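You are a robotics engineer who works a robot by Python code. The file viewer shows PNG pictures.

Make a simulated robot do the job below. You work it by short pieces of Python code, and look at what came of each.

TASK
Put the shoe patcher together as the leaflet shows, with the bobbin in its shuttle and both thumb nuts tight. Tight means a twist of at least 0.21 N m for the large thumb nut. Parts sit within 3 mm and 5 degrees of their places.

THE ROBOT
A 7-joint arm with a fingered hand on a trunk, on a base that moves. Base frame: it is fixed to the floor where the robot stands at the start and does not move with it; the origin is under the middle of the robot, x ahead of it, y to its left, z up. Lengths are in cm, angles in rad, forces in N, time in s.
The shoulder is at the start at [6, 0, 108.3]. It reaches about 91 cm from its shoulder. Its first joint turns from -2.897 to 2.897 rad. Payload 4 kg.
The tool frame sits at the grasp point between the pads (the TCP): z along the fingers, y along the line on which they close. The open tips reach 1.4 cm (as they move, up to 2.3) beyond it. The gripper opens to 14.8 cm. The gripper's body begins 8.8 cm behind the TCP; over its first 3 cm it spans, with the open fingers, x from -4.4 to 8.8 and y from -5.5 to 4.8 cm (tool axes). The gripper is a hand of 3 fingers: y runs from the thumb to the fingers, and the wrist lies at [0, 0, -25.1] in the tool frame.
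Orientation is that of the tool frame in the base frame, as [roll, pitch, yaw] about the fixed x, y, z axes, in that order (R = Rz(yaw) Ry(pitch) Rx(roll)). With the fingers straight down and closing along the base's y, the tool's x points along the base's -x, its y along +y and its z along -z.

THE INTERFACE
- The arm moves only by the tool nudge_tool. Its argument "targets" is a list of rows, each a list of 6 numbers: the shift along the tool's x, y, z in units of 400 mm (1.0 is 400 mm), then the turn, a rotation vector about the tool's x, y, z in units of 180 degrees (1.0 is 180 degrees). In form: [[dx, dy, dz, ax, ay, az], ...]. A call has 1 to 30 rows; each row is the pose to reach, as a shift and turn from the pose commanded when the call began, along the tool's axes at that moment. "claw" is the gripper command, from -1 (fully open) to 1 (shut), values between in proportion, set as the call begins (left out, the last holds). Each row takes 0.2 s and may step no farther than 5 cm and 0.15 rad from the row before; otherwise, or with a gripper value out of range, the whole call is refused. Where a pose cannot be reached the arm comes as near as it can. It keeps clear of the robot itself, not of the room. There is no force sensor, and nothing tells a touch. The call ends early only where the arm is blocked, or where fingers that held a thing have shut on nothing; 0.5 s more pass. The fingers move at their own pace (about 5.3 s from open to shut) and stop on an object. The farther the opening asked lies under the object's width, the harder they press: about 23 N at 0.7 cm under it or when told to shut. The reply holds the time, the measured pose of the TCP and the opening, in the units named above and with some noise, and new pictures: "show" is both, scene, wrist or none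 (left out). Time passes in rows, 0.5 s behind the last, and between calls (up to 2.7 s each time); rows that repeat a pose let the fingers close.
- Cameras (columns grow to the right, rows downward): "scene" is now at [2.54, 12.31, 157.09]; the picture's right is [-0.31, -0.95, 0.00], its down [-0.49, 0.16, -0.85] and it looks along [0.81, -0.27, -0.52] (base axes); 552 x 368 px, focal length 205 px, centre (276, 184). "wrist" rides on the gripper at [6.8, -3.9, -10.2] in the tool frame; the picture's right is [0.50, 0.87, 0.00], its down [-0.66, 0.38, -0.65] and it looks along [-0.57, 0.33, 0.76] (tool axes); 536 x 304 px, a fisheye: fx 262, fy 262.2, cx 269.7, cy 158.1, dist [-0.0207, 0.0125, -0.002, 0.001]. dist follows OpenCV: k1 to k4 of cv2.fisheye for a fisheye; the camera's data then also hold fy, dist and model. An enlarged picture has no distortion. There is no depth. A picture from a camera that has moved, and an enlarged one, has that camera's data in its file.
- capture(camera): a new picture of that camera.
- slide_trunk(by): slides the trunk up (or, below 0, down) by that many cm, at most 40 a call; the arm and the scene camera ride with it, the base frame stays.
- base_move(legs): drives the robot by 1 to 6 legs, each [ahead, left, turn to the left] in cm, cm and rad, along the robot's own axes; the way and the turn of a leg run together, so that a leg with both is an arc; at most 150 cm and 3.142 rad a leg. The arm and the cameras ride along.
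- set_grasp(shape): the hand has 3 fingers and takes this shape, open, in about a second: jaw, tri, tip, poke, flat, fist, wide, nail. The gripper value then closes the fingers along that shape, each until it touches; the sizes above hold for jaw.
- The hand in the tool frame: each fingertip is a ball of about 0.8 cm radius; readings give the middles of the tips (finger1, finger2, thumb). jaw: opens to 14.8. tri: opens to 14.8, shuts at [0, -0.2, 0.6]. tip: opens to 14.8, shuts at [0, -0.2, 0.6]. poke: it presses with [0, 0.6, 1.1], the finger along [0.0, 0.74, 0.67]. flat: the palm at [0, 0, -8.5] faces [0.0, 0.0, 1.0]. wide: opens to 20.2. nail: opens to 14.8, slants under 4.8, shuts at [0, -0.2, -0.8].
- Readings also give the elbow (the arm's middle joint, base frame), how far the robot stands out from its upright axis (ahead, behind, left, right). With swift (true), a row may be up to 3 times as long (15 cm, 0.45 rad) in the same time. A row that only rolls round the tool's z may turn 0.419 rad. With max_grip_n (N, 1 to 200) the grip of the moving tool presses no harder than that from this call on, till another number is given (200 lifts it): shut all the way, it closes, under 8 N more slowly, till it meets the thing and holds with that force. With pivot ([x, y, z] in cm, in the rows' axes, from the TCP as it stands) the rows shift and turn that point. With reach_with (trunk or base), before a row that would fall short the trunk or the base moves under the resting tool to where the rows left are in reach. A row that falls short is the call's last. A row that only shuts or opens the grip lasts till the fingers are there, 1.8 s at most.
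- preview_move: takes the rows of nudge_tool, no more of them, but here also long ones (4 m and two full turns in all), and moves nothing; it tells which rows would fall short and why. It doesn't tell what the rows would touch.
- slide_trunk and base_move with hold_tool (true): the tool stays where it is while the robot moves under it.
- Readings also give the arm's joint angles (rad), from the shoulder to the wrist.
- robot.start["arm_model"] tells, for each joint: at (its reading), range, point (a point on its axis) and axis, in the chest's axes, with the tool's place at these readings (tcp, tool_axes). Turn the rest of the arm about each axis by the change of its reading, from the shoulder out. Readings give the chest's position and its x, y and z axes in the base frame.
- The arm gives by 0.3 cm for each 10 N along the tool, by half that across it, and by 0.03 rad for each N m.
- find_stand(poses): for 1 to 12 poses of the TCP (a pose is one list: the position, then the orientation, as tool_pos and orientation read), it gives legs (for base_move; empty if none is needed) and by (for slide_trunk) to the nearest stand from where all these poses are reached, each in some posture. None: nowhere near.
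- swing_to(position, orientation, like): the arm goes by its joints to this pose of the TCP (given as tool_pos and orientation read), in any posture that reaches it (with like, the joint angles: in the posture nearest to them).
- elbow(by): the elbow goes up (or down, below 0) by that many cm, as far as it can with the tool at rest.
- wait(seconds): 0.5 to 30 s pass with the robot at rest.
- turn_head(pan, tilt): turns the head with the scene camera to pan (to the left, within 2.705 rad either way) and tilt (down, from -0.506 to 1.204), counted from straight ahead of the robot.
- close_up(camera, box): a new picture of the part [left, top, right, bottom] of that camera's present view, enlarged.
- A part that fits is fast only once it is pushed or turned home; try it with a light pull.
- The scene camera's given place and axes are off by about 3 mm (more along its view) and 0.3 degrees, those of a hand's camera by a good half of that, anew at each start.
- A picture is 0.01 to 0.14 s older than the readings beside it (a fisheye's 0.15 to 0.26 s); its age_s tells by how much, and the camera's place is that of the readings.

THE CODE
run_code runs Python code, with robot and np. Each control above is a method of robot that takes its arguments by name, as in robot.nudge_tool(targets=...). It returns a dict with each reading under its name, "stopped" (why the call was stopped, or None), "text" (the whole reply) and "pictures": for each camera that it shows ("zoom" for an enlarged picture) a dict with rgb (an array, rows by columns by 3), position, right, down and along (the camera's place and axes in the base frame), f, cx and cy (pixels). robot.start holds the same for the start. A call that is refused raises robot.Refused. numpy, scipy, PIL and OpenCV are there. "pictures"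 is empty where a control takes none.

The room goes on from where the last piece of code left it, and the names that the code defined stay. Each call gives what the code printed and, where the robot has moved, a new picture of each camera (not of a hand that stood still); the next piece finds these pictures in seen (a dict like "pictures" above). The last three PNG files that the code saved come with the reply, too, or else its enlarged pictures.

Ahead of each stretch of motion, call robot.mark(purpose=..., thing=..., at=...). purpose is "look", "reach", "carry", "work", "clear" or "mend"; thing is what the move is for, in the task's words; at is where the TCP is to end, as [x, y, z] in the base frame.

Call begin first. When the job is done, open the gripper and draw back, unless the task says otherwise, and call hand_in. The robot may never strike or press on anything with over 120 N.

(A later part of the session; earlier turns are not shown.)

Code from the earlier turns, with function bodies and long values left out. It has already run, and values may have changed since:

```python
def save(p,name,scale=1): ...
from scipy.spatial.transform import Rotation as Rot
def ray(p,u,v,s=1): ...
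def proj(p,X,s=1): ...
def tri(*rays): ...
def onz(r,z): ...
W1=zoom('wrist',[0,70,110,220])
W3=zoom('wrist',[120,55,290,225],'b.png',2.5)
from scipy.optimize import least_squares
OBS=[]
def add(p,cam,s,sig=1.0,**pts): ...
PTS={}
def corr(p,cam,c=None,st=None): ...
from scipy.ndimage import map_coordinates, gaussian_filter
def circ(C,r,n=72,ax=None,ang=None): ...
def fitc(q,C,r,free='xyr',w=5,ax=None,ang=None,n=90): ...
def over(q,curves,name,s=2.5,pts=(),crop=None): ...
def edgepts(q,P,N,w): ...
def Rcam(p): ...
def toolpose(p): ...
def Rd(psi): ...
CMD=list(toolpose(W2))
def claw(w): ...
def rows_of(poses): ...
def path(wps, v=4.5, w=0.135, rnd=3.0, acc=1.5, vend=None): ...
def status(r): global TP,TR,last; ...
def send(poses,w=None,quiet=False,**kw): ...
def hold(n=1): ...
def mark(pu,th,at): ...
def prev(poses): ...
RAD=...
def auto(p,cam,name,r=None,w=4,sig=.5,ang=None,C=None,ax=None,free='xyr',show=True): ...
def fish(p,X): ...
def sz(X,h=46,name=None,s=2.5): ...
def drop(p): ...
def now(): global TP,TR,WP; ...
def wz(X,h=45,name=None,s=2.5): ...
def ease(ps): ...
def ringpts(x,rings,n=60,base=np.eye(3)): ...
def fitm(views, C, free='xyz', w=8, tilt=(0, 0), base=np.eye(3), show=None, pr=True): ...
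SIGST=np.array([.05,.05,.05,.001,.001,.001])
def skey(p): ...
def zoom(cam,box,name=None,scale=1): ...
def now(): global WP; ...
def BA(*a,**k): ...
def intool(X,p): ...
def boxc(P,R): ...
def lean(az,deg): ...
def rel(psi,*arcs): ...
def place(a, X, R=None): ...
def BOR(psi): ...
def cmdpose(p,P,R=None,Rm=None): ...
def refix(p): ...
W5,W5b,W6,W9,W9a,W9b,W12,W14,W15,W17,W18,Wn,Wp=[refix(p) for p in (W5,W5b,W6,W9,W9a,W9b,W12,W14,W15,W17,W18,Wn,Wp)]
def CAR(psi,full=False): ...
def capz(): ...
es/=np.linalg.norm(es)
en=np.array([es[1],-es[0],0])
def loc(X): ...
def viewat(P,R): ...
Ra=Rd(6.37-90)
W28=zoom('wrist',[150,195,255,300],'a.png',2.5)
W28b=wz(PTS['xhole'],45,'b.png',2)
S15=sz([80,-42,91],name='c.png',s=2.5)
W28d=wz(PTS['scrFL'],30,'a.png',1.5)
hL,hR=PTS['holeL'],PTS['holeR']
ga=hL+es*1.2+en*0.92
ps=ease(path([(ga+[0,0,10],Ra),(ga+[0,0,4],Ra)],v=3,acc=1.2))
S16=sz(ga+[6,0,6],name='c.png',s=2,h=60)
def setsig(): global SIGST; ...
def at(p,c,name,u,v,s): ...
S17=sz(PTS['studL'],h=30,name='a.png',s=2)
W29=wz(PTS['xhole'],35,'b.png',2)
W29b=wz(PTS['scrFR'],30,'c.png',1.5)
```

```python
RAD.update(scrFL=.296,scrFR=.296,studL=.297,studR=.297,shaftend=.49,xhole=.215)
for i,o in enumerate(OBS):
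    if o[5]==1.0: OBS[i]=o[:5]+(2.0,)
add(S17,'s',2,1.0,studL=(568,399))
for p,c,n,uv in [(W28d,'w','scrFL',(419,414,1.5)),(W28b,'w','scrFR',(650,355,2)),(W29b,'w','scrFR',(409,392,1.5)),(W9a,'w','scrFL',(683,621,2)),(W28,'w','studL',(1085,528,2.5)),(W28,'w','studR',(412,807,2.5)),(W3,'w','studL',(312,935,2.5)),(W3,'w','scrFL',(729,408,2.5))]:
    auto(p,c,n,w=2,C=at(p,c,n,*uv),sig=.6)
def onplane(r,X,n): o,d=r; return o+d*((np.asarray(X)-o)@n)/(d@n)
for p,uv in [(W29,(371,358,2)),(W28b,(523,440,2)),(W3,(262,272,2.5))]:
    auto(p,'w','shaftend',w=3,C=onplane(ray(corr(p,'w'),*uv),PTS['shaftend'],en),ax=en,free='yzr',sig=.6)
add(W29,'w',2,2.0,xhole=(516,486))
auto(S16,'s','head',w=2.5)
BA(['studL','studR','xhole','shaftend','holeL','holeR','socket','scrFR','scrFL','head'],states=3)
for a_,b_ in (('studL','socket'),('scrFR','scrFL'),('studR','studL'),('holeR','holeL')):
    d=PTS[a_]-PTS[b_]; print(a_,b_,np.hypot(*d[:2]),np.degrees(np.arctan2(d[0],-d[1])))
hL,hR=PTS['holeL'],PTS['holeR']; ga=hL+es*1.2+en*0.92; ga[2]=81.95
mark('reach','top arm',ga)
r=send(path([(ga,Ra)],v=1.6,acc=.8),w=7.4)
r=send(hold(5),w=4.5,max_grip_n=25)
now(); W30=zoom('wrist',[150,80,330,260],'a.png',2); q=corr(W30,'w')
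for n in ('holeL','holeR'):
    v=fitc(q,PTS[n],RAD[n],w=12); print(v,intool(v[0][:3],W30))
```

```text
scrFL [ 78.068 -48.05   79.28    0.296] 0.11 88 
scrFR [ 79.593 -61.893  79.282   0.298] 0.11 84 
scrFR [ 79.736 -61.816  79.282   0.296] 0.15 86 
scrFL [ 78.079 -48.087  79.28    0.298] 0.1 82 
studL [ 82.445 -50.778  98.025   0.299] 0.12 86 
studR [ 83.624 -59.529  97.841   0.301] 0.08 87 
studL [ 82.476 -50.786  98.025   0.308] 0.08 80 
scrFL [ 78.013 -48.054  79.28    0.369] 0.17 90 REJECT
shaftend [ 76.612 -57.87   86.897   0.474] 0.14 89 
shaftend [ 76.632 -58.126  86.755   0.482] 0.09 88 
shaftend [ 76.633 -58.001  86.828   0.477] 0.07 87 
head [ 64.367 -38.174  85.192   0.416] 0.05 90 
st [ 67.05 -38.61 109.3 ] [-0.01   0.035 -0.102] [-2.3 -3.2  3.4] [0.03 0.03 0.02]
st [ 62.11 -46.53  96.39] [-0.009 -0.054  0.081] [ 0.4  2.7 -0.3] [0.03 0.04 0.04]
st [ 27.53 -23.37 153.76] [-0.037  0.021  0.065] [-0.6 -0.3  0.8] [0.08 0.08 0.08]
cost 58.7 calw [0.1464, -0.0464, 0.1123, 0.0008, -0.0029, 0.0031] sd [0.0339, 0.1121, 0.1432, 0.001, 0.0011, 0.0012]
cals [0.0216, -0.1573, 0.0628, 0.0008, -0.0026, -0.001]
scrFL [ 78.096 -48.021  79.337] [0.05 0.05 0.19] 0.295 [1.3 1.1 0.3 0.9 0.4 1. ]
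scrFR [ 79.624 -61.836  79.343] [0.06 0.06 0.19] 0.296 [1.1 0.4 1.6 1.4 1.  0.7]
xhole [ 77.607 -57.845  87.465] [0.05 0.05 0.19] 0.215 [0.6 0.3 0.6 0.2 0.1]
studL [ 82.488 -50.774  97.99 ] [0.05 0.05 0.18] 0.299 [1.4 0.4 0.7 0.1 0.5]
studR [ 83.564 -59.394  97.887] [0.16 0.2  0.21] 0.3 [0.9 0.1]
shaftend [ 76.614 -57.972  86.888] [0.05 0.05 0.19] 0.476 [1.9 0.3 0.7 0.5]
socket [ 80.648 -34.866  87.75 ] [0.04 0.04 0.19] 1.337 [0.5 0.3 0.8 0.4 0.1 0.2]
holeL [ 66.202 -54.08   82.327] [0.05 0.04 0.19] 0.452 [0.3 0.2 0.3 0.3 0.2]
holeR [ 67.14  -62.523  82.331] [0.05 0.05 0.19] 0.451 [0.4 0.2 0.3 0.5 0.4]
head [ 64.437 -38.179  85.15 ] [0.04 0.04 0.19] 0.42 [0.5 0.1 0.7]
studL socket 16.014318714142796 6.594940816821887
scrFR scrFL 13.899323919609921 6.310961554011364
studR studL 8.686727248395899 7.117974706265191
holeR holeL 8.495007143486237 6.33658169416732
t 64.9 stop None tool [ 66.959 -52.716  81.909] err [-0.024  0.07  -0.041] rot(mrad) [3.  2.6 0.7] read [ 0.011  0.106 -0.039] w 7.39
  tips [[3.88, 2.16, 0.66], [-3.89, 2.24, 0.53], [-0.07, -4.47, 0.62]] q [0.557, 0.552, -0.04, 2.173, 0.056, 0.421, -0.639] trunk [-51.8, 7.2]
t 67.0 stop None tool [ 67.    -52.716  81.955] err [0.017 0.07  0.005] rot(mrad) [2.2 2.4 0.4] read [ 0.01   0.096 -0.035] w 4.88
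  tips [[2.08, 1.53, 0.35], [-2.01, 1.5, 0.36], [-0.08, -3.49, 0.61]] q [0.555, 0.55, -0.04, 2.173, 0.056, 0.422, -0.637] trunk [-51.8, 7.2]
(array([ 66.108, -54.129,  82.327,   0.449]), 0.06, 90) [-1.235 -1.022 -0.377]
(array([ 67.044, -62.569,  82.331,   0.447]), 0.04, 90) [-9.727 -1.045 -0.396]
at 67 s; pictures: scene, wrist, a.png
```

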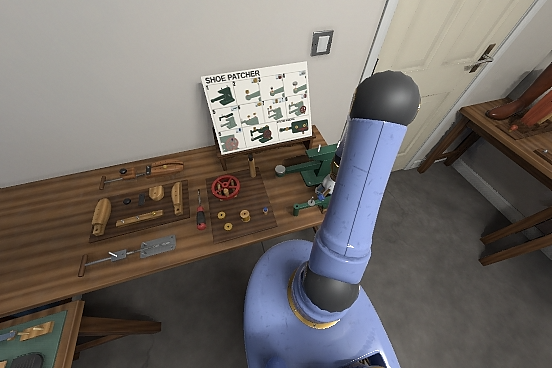

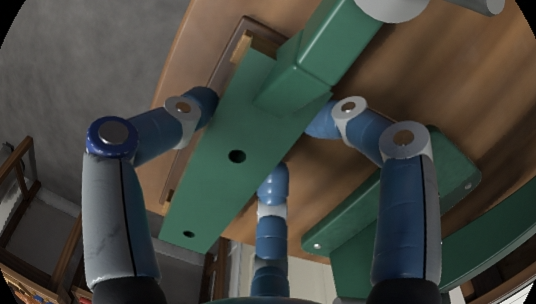

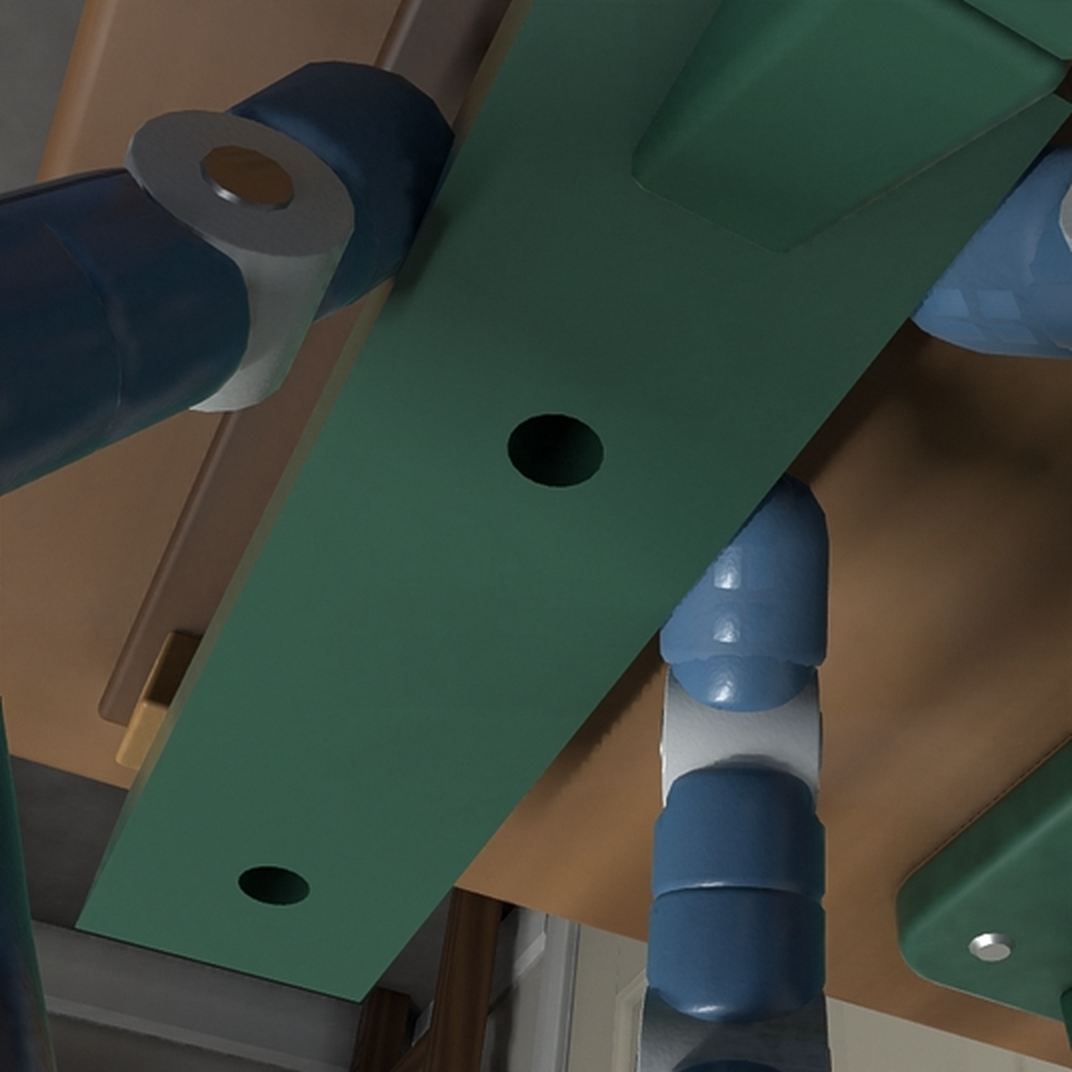

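```python
def seg(a,b,n=40): return np.linspace(a,b,n)
def fitg(views,P0,Rg,w=8,free=(0,1,2,3,4,5),show=None,pr=True):
    # views: [(picture,[curves in the part's frame])]
    v=np.zeros(6); free=list(free)
    def W(u,cs): Rm=Rot.from_rotvec(u[3:]).as_matrix()@Rg; return [P0+u[:3]+c@Rm.T for c in cs]
    for ww in (w,w*.7,w*.45,2.5,2):
        D=[]
        for q,cs in views:
            P=[proj(q,c) for c in W(v,cs)]; T=np.concatenate([np.gradient(p,axis=0) for p in P]); P=np.concatenate(P)
            N=np.stack([T[:,1],-T[:,0]],1); N/=np.linalg.norm(N,axis=1)[:,None]
            E,ok=edgepts(q,P,N,max(ww if q['rgb'].shape[0]>400 else ww/3,2)); D.append((E,ok,N))
        def res(x):
            u=v.copy();u[free]=x
            return np.concatenate([((proj(q,np.concatenate(W(u,cs)))-E)*N).sum(1)[ok] for (q,cs),(E,ok,N) in zip(views,D)])
        s=least_squares(res,v[free],loss='cauchy',f_scale=max(.5,ww/4),x_scale='jac'); v[free]=s.x
    Rm=Rot.from_rotvec(v[3:]).as_matrix()@Rg
    if pr: print('fit',P0+v[:3],'rpy',Rot.from_matrix(Rm).as_euler('xyz',degrees=True).round(2),'e',round(float(np.median(abs(s.fun))),2),'n',len(s.fun))
    if show: over(views[0][0],W(v,views[0][1]),show,2)
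    return P0+v[:3],Rm
def Rz(d): return Rot.from_euler('z',d,degrees=True).as_matrix()
q=corr(W30,'w')
HO=[circ([0,0,0],.45,50),circ([0,-8.5,0],.45,50)]
Pa,Rar=fitg([(q,HO)],np.array([66.108,-54.129,82.329]),Rz(6.34),free=(0,1,2,5),w=3)
for c,fr in [(seg([2,-10.5,0],[2,4.5,0]),(0,)),(seg([-2,-10.5,0],[-2,4,0]),(0,)),(seg([-1.8,-10.8,0],[1.8,-10.8,0]),(1,)),(seg([-2,-8,-2.2],[-2,-1,-2.2]),(0,))]:
    P_,_=fitg([(q,[c])],Pa,Rar,free=fr,w=2.5,pr=False); print(P_-Pa)
W30b=zoom('wrist',[290,0,440,110]); print(fitc(corr(W30b,'w'),Pa+Rar@[0,10,2.9],1.5,'zr',w=14,ang=(200,350)))
mark('carry','top arm',PTS['studL']+es*1.2+en*1.0+[0,0,-1.9])
r=send(ease(path([(CMD[0]+[0,0,2.0],None)],v=1.0,acc=.6)))
now(); W31=zoom('wrist',[150,80,330,260]); q=corr(W31,'w')
ARM=HO+[seg([2,-10.5,0],[2,4.5,0]),seg([-2,-10.5,0],[-2,4,0]),seg([-1.8,-10.8,0],[1.8,-10.8,0])]
Pa2,Rar2=fitg([(q,ARM)],Pa+[0,0,2],Rar,w=10,show='a.png'); print(intool(Pa2,W31))
```

```text
fit [ 66.109 -54.131  82.325] rpy [0.   0.   6.34] e 0.07 n 100
[0.002 0.    0.   ]
[-0.001  0.     0.   ]
[ 0.    -0.005  0.   ]
[-0.002  0.     0.   ]
(array([ 65.005, -44.192,  84.914,   1.406]), 0.29, 80)
t 68.4 stop None tool [ 67.012 -52.701  83.97 ] err [0.029 0.084 0.02 ] rot(mrad) [4.6 0.1 0.1] read [ 0.078  0.121 -0.03 ] w 4.84
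  tips [[2.12, 1.41, 0.36], [-2.1, 1.35, 0.35], [0.05, -3.61, 0.61]] q [0.553, 0.496, -0.044, 2.176, 0.052, 0.471, -0.634] trunk [-51.8, 7.2]
fit [ 65.985 -54.127  84.285] rpy [-2.06 -0.14  5.89] e 0.07 n 213
[-1.219 -1.142 -0.341]
at 68 s; pictures: scene, wrist, a.png
```

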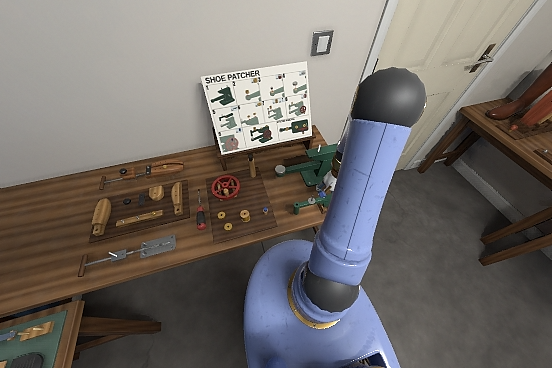

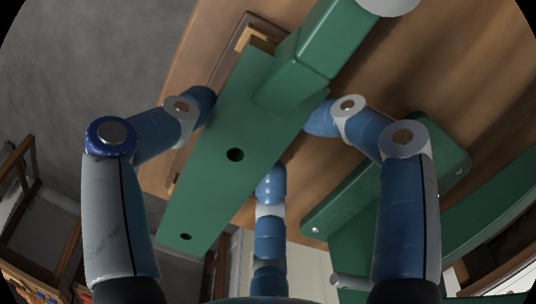

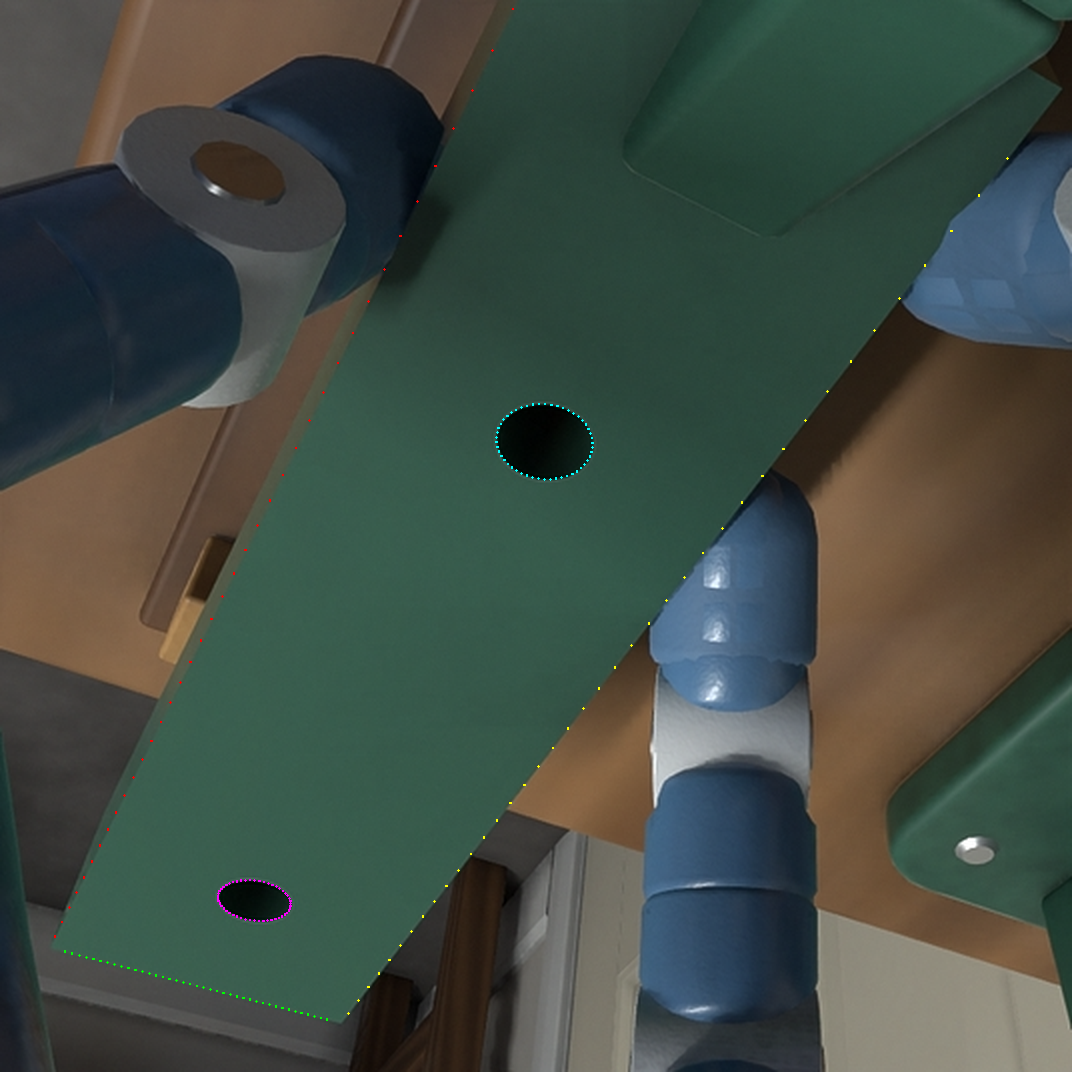

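```python
YAW=6.4; RF=Rz(YAW)
def place6(Pp,Rp,Pt,Rt,p=None):
    dR=Rt@Rp.T
    return np.asarray(Pt)+dR@(CMD[0]-Pp),dR@CMD[1]
sL=PTS['studL']; Pt,Rt=place6(Pa2,Rar2,sL+[0,0,2.2+1.5],RF)
ps=ease(path([([CMD[0][0]+1,CMD[0][1],Pt[2]],Rt),([74,-51,Pt[2]+1.6],Rt),(Pt+[0,0,1.6],Rt),(Pt,Rt)],v=2.5,acc=.8,rnd=2.5)); prev(ps)
r=send(ps)
now(); W32=zoom('wrist',[150,80,330,260]); q=corr(W32,'w')
Pa3,Rar3=fitg([(q,ARM)],sL+[0,0,3.7],RF,w=10,show='a.png'); print(intool(Pa3,W32))
W32b=zoom('wrist',[130,0,330,200],'b.png',2); S18=sz(sL,h=35,name='c.png',s=2)
```

```text
19 every row is in reach
fingertips at the last pose, as now bent (base frame): [[84.7, -47.1, 101.1], [85.2, -51.2, 100.9], [79.9, -49.8, 100.8]]
t 72.6 stop None tool [ 83.423 -49.398 101.371] err [-0.049  0.015 -0.025] rot(mrad) [ 1.9  2.3 -2.2] read [ 0.107  0.098 -0.101] w 4.86
  tips [[2.12, 1.41, 0.36], [-2.1, 1.35, 0.35], [0.05, -3.61, 0.61]] q [0.4, 0.541, 0.0, 1.417, 0.037, 1.203, -0.417] trunk [-51.8, 7.2]
fit [ 82.48  -50.78  101.693] rpy [-0.16  0.03  6.19] e 0.08 n 210
[-1.228 -1.148 -0.339]
at 73 s; pictures: scene, wrist, a.png, b.png, c.png
```

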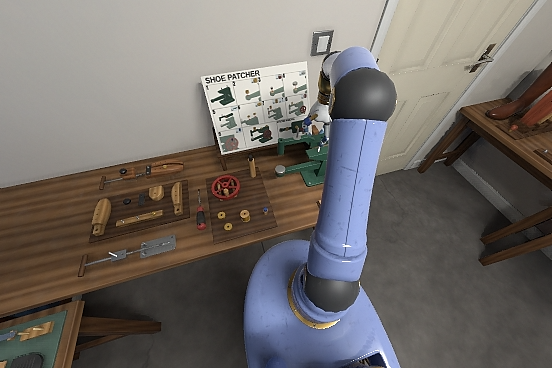

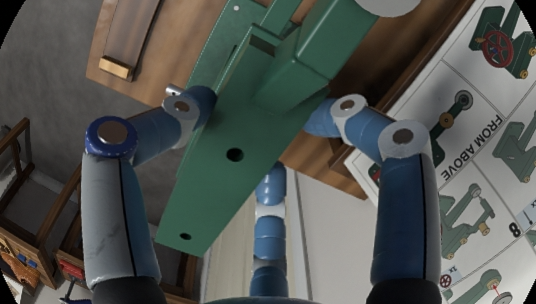

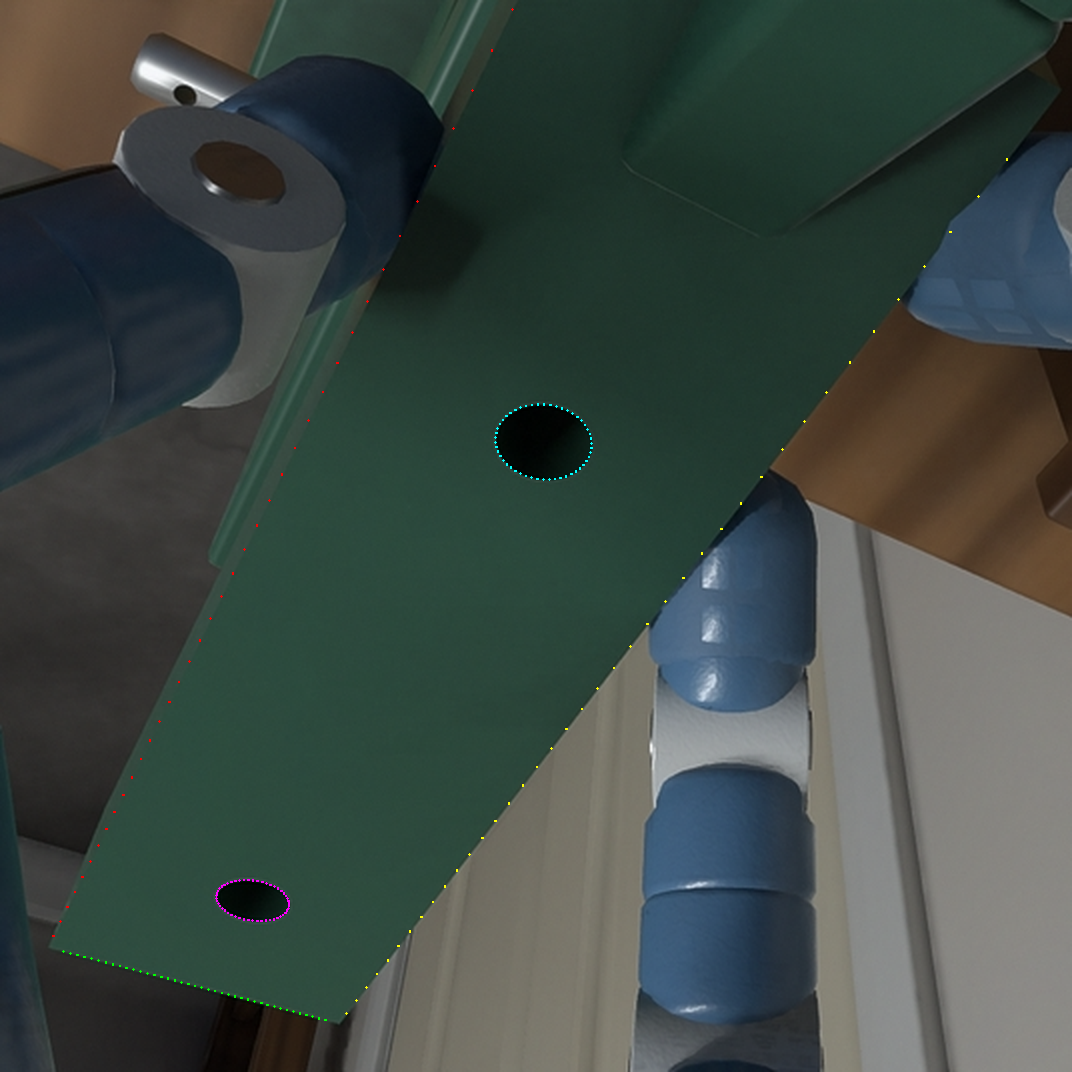

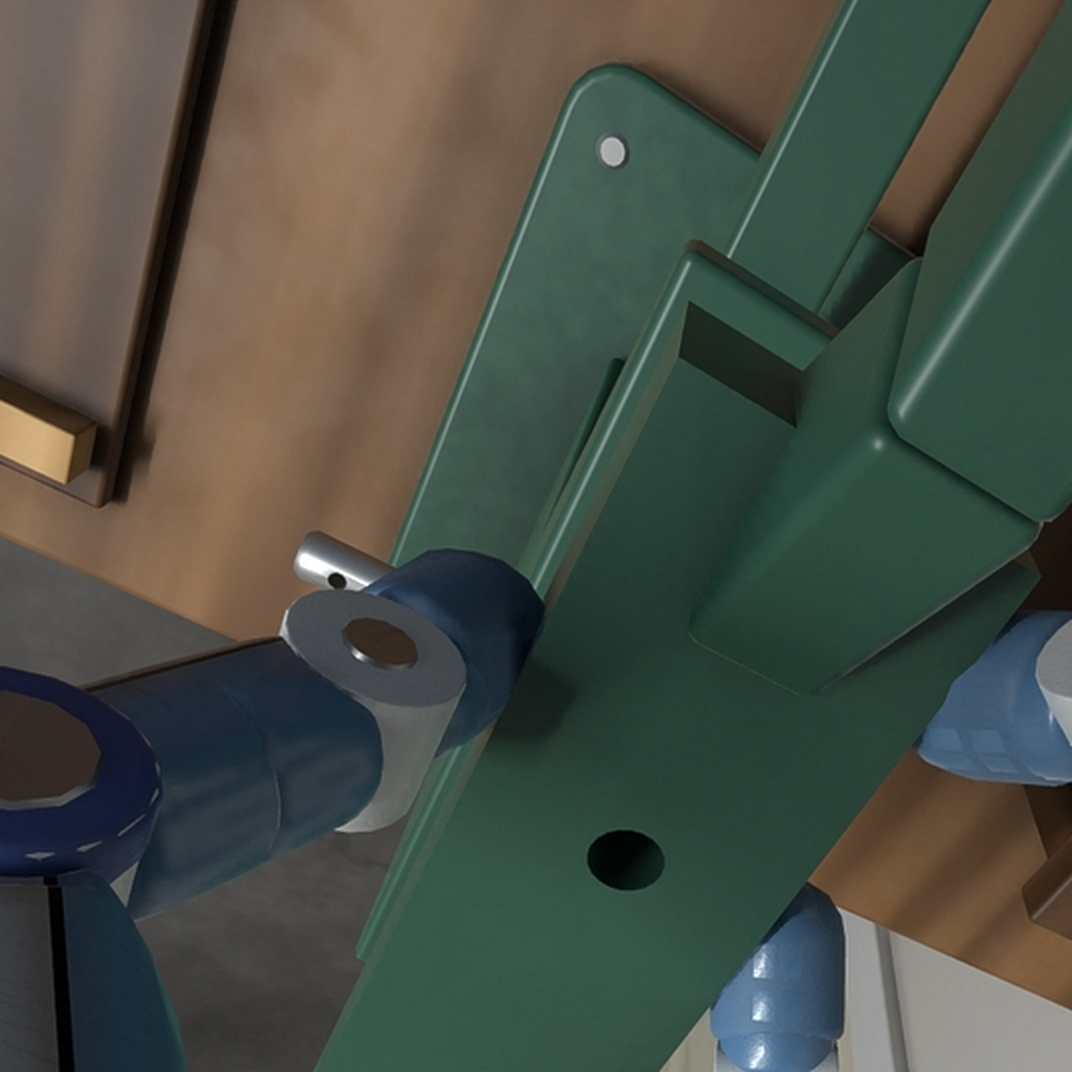

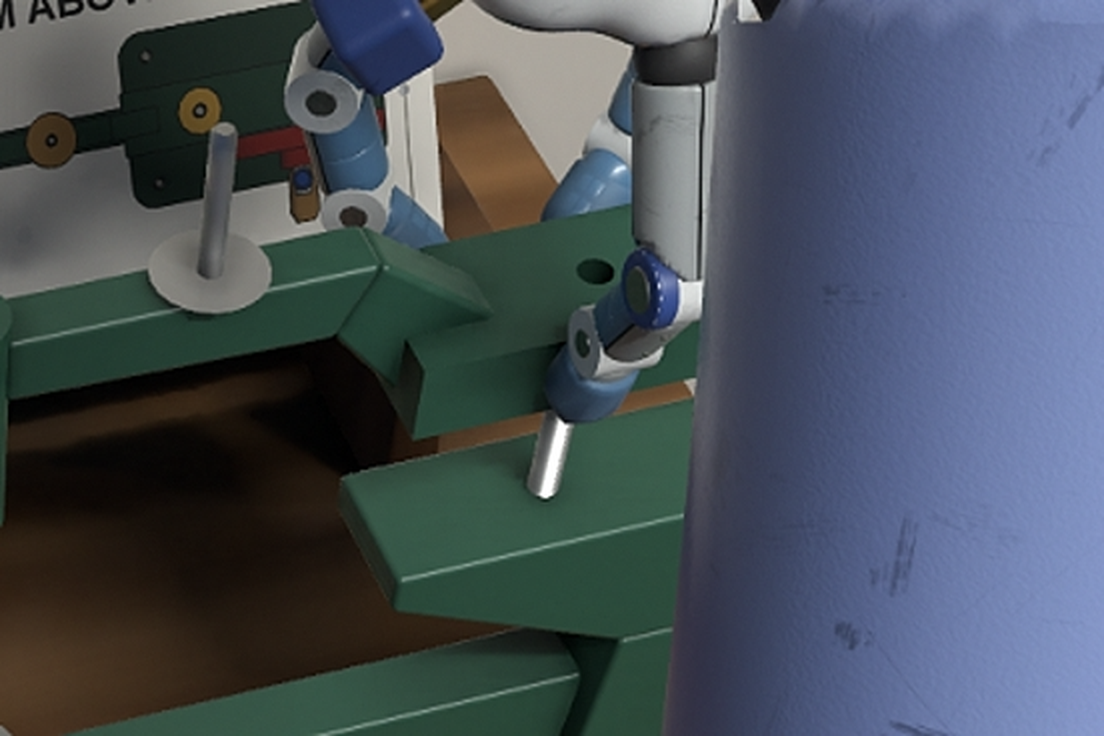

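```python
p=wz(PTS['scrFL'],28); auto(p,'w','scrFL',w=3,C=at(W32b,'w','scrFL',612,151,2))
p=wz(PTS['xhole'],28); auto(p,'w','xhole',w=3,C=at(W32,'w','xhole',185,95,2),sig=1)
q28=corr(W28,'w'); print('corner',onz(ray(q28,237,443,2.5),94.2), onz(ray(corr(W32,'w'),212,563,2),94.2))
add(W28,'w',2.5,2,topFR=(238,441)); add(W32,'w',2,2,topFR=(212,561)); add(W1,'w',2.5,2,topFR=(189,891))
S18b=sz(PTS['socket']+[0,4,4],h=35); auto(S18b,'s','needle',w=3)
BA(['studL','studR','xhole','scrFL','topFR','socket'],states=2)
q=corr(W32,'w'); Pa3,Rar3=fitg([(q,ARM)],Pa3,Rar3,w=8)
qs=corr(S18,'s'); print(fitc(qs,Pa3,.45,'xy',w=3), fitc(qs,Pa3+Rar3@[0,10,2.6],1.4,'xy',w=3), Pa3+Rar3@[0,10,2.6])
def sil(q,C,r,z0,z1):
    d=C-q['position']; t=np.array([-d[1],d[0],0])/np.hypot(*d[:2]); return [seg(s*r*t+[0,0,z0],s*r*t+[0,0,z1],20) for s in (-1,1)]
fitg([(qs,sil(qs,sL,.4,-3.4,-1.3))],PTS['studL'],np.eye(3),free=(1,),w=6)
qs=corr(S17,'s'); fitg([(qs,sil(qs,sL,.4,-3.4,-1.3))],PTS['studL'],np.eye(3),free=(1,),w=6)
print('studR at same z',onz(ray(corr(W28,'w'),412,807,2.5),PTS['studL'][2]),PTS['studL']+RF@[0,-8.5,0])
```

```text
scrFL [ 78.124 -48.084  79.337   0.295] 0.16 90 
xhole [ 77.581 -57.909  87.465   0.211] 0.32 90 REJECT
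corner [ 81.826 -61.705  94.2  ] [ 81.78 -61.84  94.2 ]
needle [ 87.462 -23.563  91.432   0.71 ] 0.24 84 
st [ 78.79 -43.48 111.97] [ 0.     0.012 -0.019] [0.9 0.5 0.5] [0.04 0.04 0.04]
st [ 27.59 -23.39 153.76] [ 0.005 -0.003 -0.007] [-0.1  0.  -0.1] [0.08 0.08 0.09]
cost 61.1 calw [0.1405, -0.0498, 0.1059, 0.0009, -0.003, 0.003] sd [0.0327, 0.1117, 0.1436, 0.001, 0.0011, 0.0011]
cals [0.018, -0.1557, 0.042, 0.0008, -0.0024, -0.0011]
scrFL [ 78.096 -48.04   79.338] [0.04 0.04 0.19] 0.295 [1.3 1.1 0.3 0.9 0.4 1.  0. ]
xhole [ 77.601 -57.861  87.478] [0.05 0.05 0.19] 0.215 [0.5 0.3 0.6 0.2 0.1]
studL [ 82.484 -50.788  98.002] [0.05 0.04 0.18] 0.299 [1.5 0.3 0.7 0.2 0.4]
studR [ 83.542 -59.389  97.916] [0.16 0.2  0.22] 0.299 [1.  0.1]
socket [ 80.647 -34.877  87.753] [0.04 0.04 0.19] 1.337 [0.5 0.3 0.8 0.4 0.1 0.2]
topFR [ 81.737 -61.605  94.291] [0.07 0.1  0.2 ] 0 [0.9 0.7 0.9]
fit [ 82.469 -50.756 101.668] rpy [-0.11  0.06  6.22] e 0.08 n 210
(array([ 82.418, -50.866, 101.668,   0.45 ]), 0.07, 90) (array([ 81.343, -40.913, 104.249,   1.4  ]), 0.11, 86) [ 81.387 -40.809 104.249]
fit [ 82.484 -50.708  98.002] rpy [0. 0. 0.] e 0.14 n 23
fit [ 82.484 -50.791  98.002] rpy [0. 0. 0.] e 0.14 n 23
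studR at same z [ 83.404 -59.199  98.002] [ 83.431 -59.235  98.002]
at 73 s; pictures: 255_zoom.png, 256_zoom.png, 258_zoom.png
```

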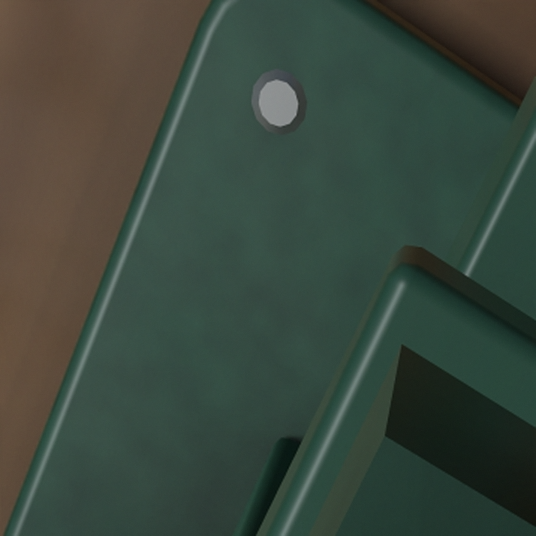

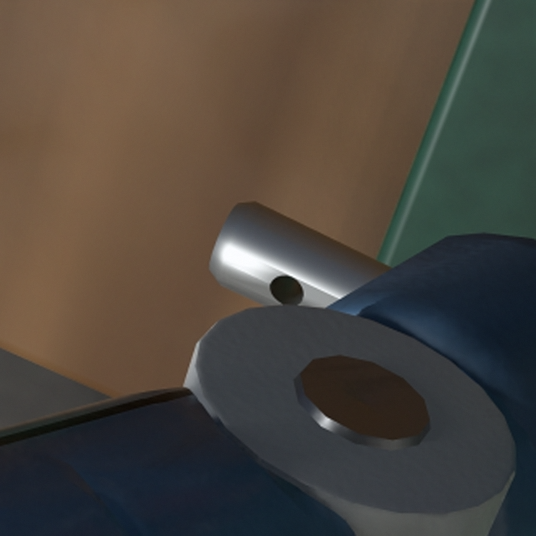

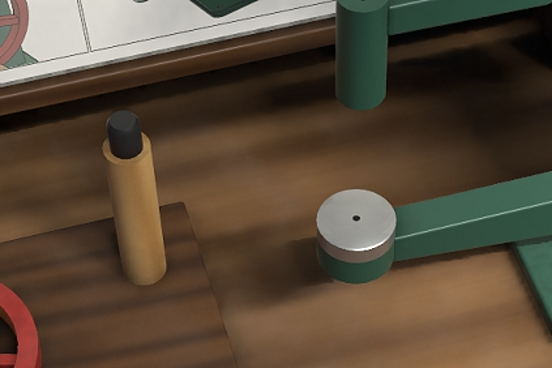

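```python
def track(pa,ca,pb,cb,X,h=14):
    # where the patch round X in picture a lies in picture b (same viewpoint)
    qa,qb=corr(pa,ca),corr(pb,cb); ua,ub=proj(qa,X),proj(qb,X); k=qa['f']/qb['f']
    g=np.mgrid[-h:h+1,-h:h+1].astype(float)
    A=gaussian_filter(pa['rgb'].astype(float),(.8,.8,0)); B=gaussian_filter(pb['rgb'].astype(float),(.8,.8,0))
    def samp(I,u,s): v=np.stack([map_coordinates(I[...,c],[u[1]-.5+g[0]*s,u[0]-.5+g[1]*s],order=3) for c in range(3)]); v=v-v.mean((1,2),keepdims=True); return (v/v.std()).ravel()
    a=samp(A,ua,k); s=least_squares(lambda d:samp(B,ub+d,1)-a,[0.01,0.01],diff_step=None); print('track',s.x.round(2),round(np.std(s.fun),2)); return ub+s.x
for X in (PTS['studL']-[0,0,3.2],PTS['topFL'],PTS['topFL']+RF@[4,0,0]): track(S17,'s',S18,'s',X)
S19=sz(PTS['studL']+[0,2,0],h=23); qs=corr(S19,'s')
BOX=[seg([-2,5.2,0],[-2,5.2,-2.2],12),seg([-2,5.2,-2.2],[-2,1.8,-2.2],15),seg([-2,5.2,0],[-2,1.8,0],15)]
over(qs,[Pa3+c@Rar3.T for c in HO[:1]+BOX+[circ([0,10,2.6],1.4)]]+[PTS['studL']+c for c in sil(qs,sL,.4,-3.7,0)]+[circ(PTS['studL']-[0,0,3.7],.4,20)],'a.png',2.5)
p=zoom('wrist',[215,5,305,95]); q=corr(p,'w')
over(q,[Pa3+c@Rar3.T for c in BOX+[seg([-2,5.2,-2.2],[-.8,5.2,-2.2],15),seg([-2,5.2,0],[-.8,5.2,0],15)]]+[PTS['studL']+c@RF.T for c in (seg([-2,4.7,-3.7],[2,4.7,-3.7]),seg([-2,4.7,-3.7],[-2,0,-3.7]))],'b.png',2,pts=[PTS['topFL']])
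q=corr(W3,'w'); over(q,[PTS['studL']+c@RF.T for c in (seg([-2,4.7,-3.7],[2,4.7,-3.7],20),seg([-2,4.7,-3.7],[-2,-9,-3.7]),seg([2,4.7,-3.7],[2,-9,-3.7]))],'c.png',4,pts=[PTS['topFL'],PTS['studL']],crop=(100,900,1100,1600))
```

```text
track [-0.08  1.63] 0.22
track [-0.2   1.92] 0.7
track [-10.6    3.67] 0.76
at 73 s; pictures: a.png, b.png, c.png
```

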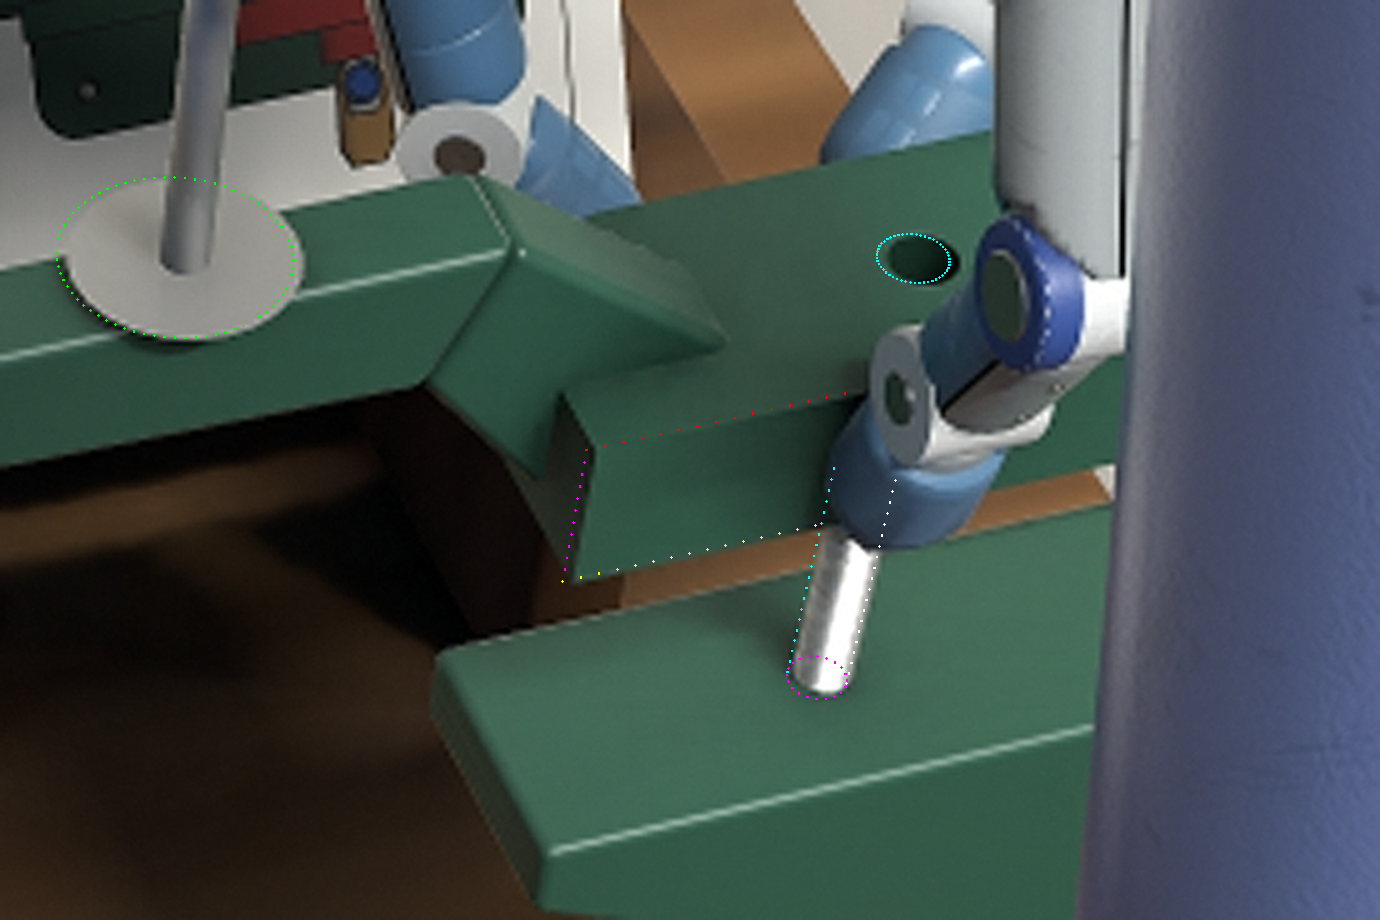

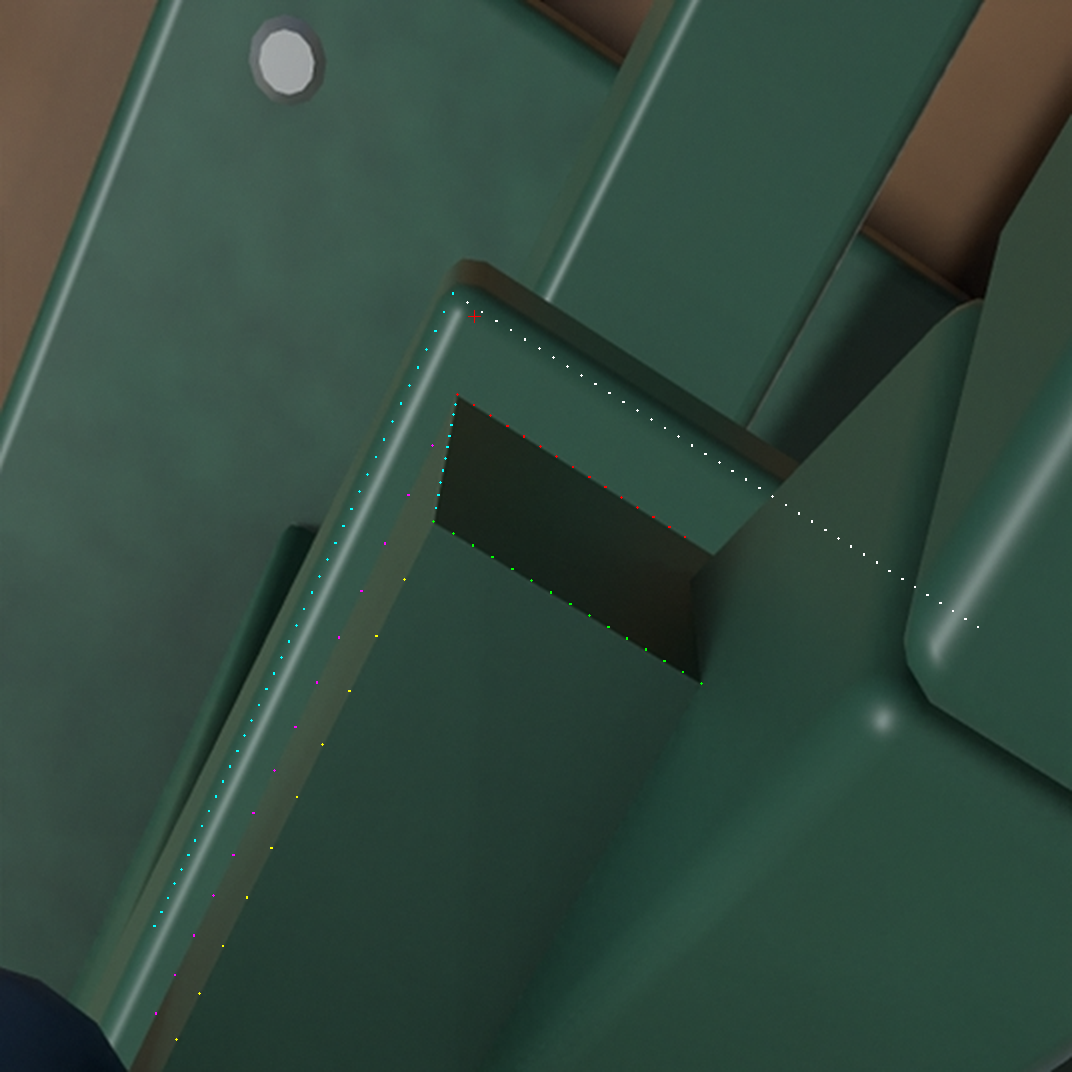

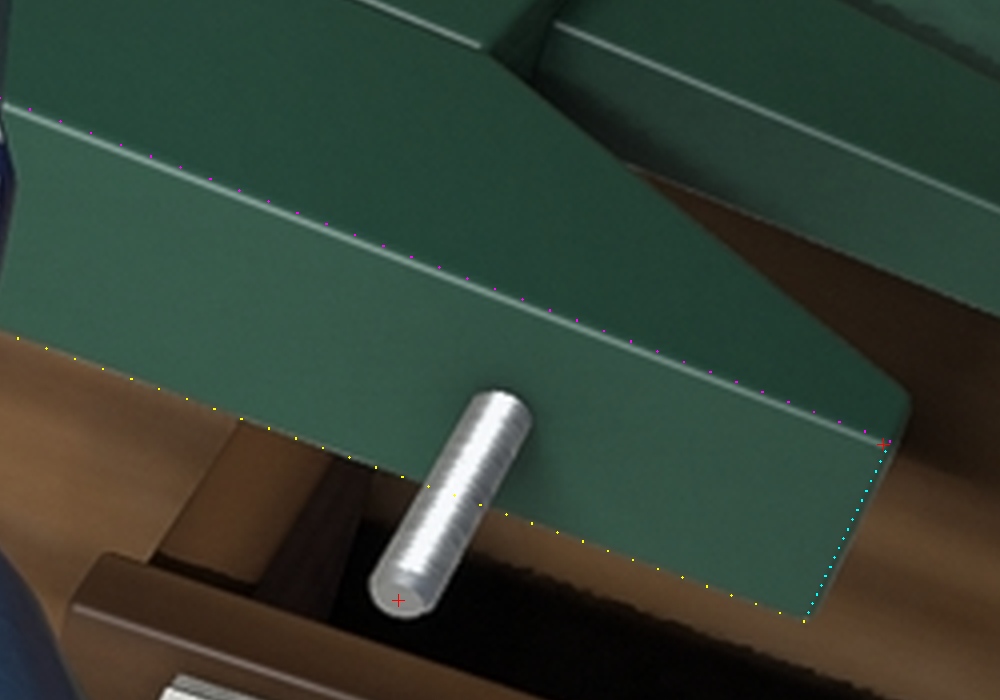

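```python
P,R=place6(Pa3,Rar3,[82.49,-50.765,Pa3[2]],Rz(6.36))
r=send([(P+[0,0,-d],R) for d in (.25,.7,1.15,1.45,1.7,1.95,2.15,2.2,2.2)])
now(); p=zoom('wrist',[150,80,330,260]); Pa4,Rar4=fitg([(corr(p,'w'),ARM)],Pa3-[0,0,2.2],Rz(6.36),w=10,show='a.png'); it=intool(Pa4,p); print(it)
dz=(TP[2]+r['tool_pos'][2])/2-CMD[0][2]
if dz<.17 and abs(it[2]+.34)<.08 and abs(Rot.from_matrix(Rar4).as_euler('xyz',degrees=True)[0])<1:
    r=send([(P+[0,0,-d],R) for d in (2.5,3.1,3.8,4.4,4.85,5.15,5.35,5.45,5.45)])
    now(); p=zoom('wrist',[150,80,330,260]); Pa4,Rar4=fitg([(corr(p,'w'),ARM)],Pa3-[0,0,5.45],Rz(6.36),w=12,show='a.png'); it=intool(Pa4,p); print(it)
S20=sz(PTS['studL']+[0,6,-4],h=35,name='b.png',s=2)
```

```text
t 74.4 stop None tool [ 83.385 -49.374  99.162] err [-0.104  0.045 -0.038] rot(mrad) [-1.   1.9  0.4] read [0.135 0.154 0.038] w 4.86
  tips [[2.12, 1.41, 0.36], [-2.1, 1.35, 0.35], [0.05, -3.61, 0.61]] q [0.4, 0.56, 0.0, 1.456, 0.037, 1.143, -0.422] trunk [-51.8, 7.2]
fit [ 82.494 -50.791  99.497] rpy [-0.25 -0.03  6.47] e 0.08 n 212
[-1.226 -1.159 -0.339]
t 76.3 stop None tool [ 83.39  -49.475  96.266] err [-0.099 -0.056  0.316] rot(mrad) [-2.1  2.5  0.5] read [ 0.16   0.185 -0.046] w 4.88
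  tips [[2.12, 1.41, 0.36], [-2.1, 1.35, 0.35], [0.05, -3.61, 0.61]] q [0.4, 0.597, 0.0, 1.492, 0.037, 1.072, -0.424] trunk [-51.8, 7.2]
fit [ 82.466 -50.716  96.421] rpy [-0.05  2.14  6.48] e 0.26 n 164
[-1.143 -1.178 -0.508]
at 76 s; pictures: scene, wrist, a.png, b.png
```

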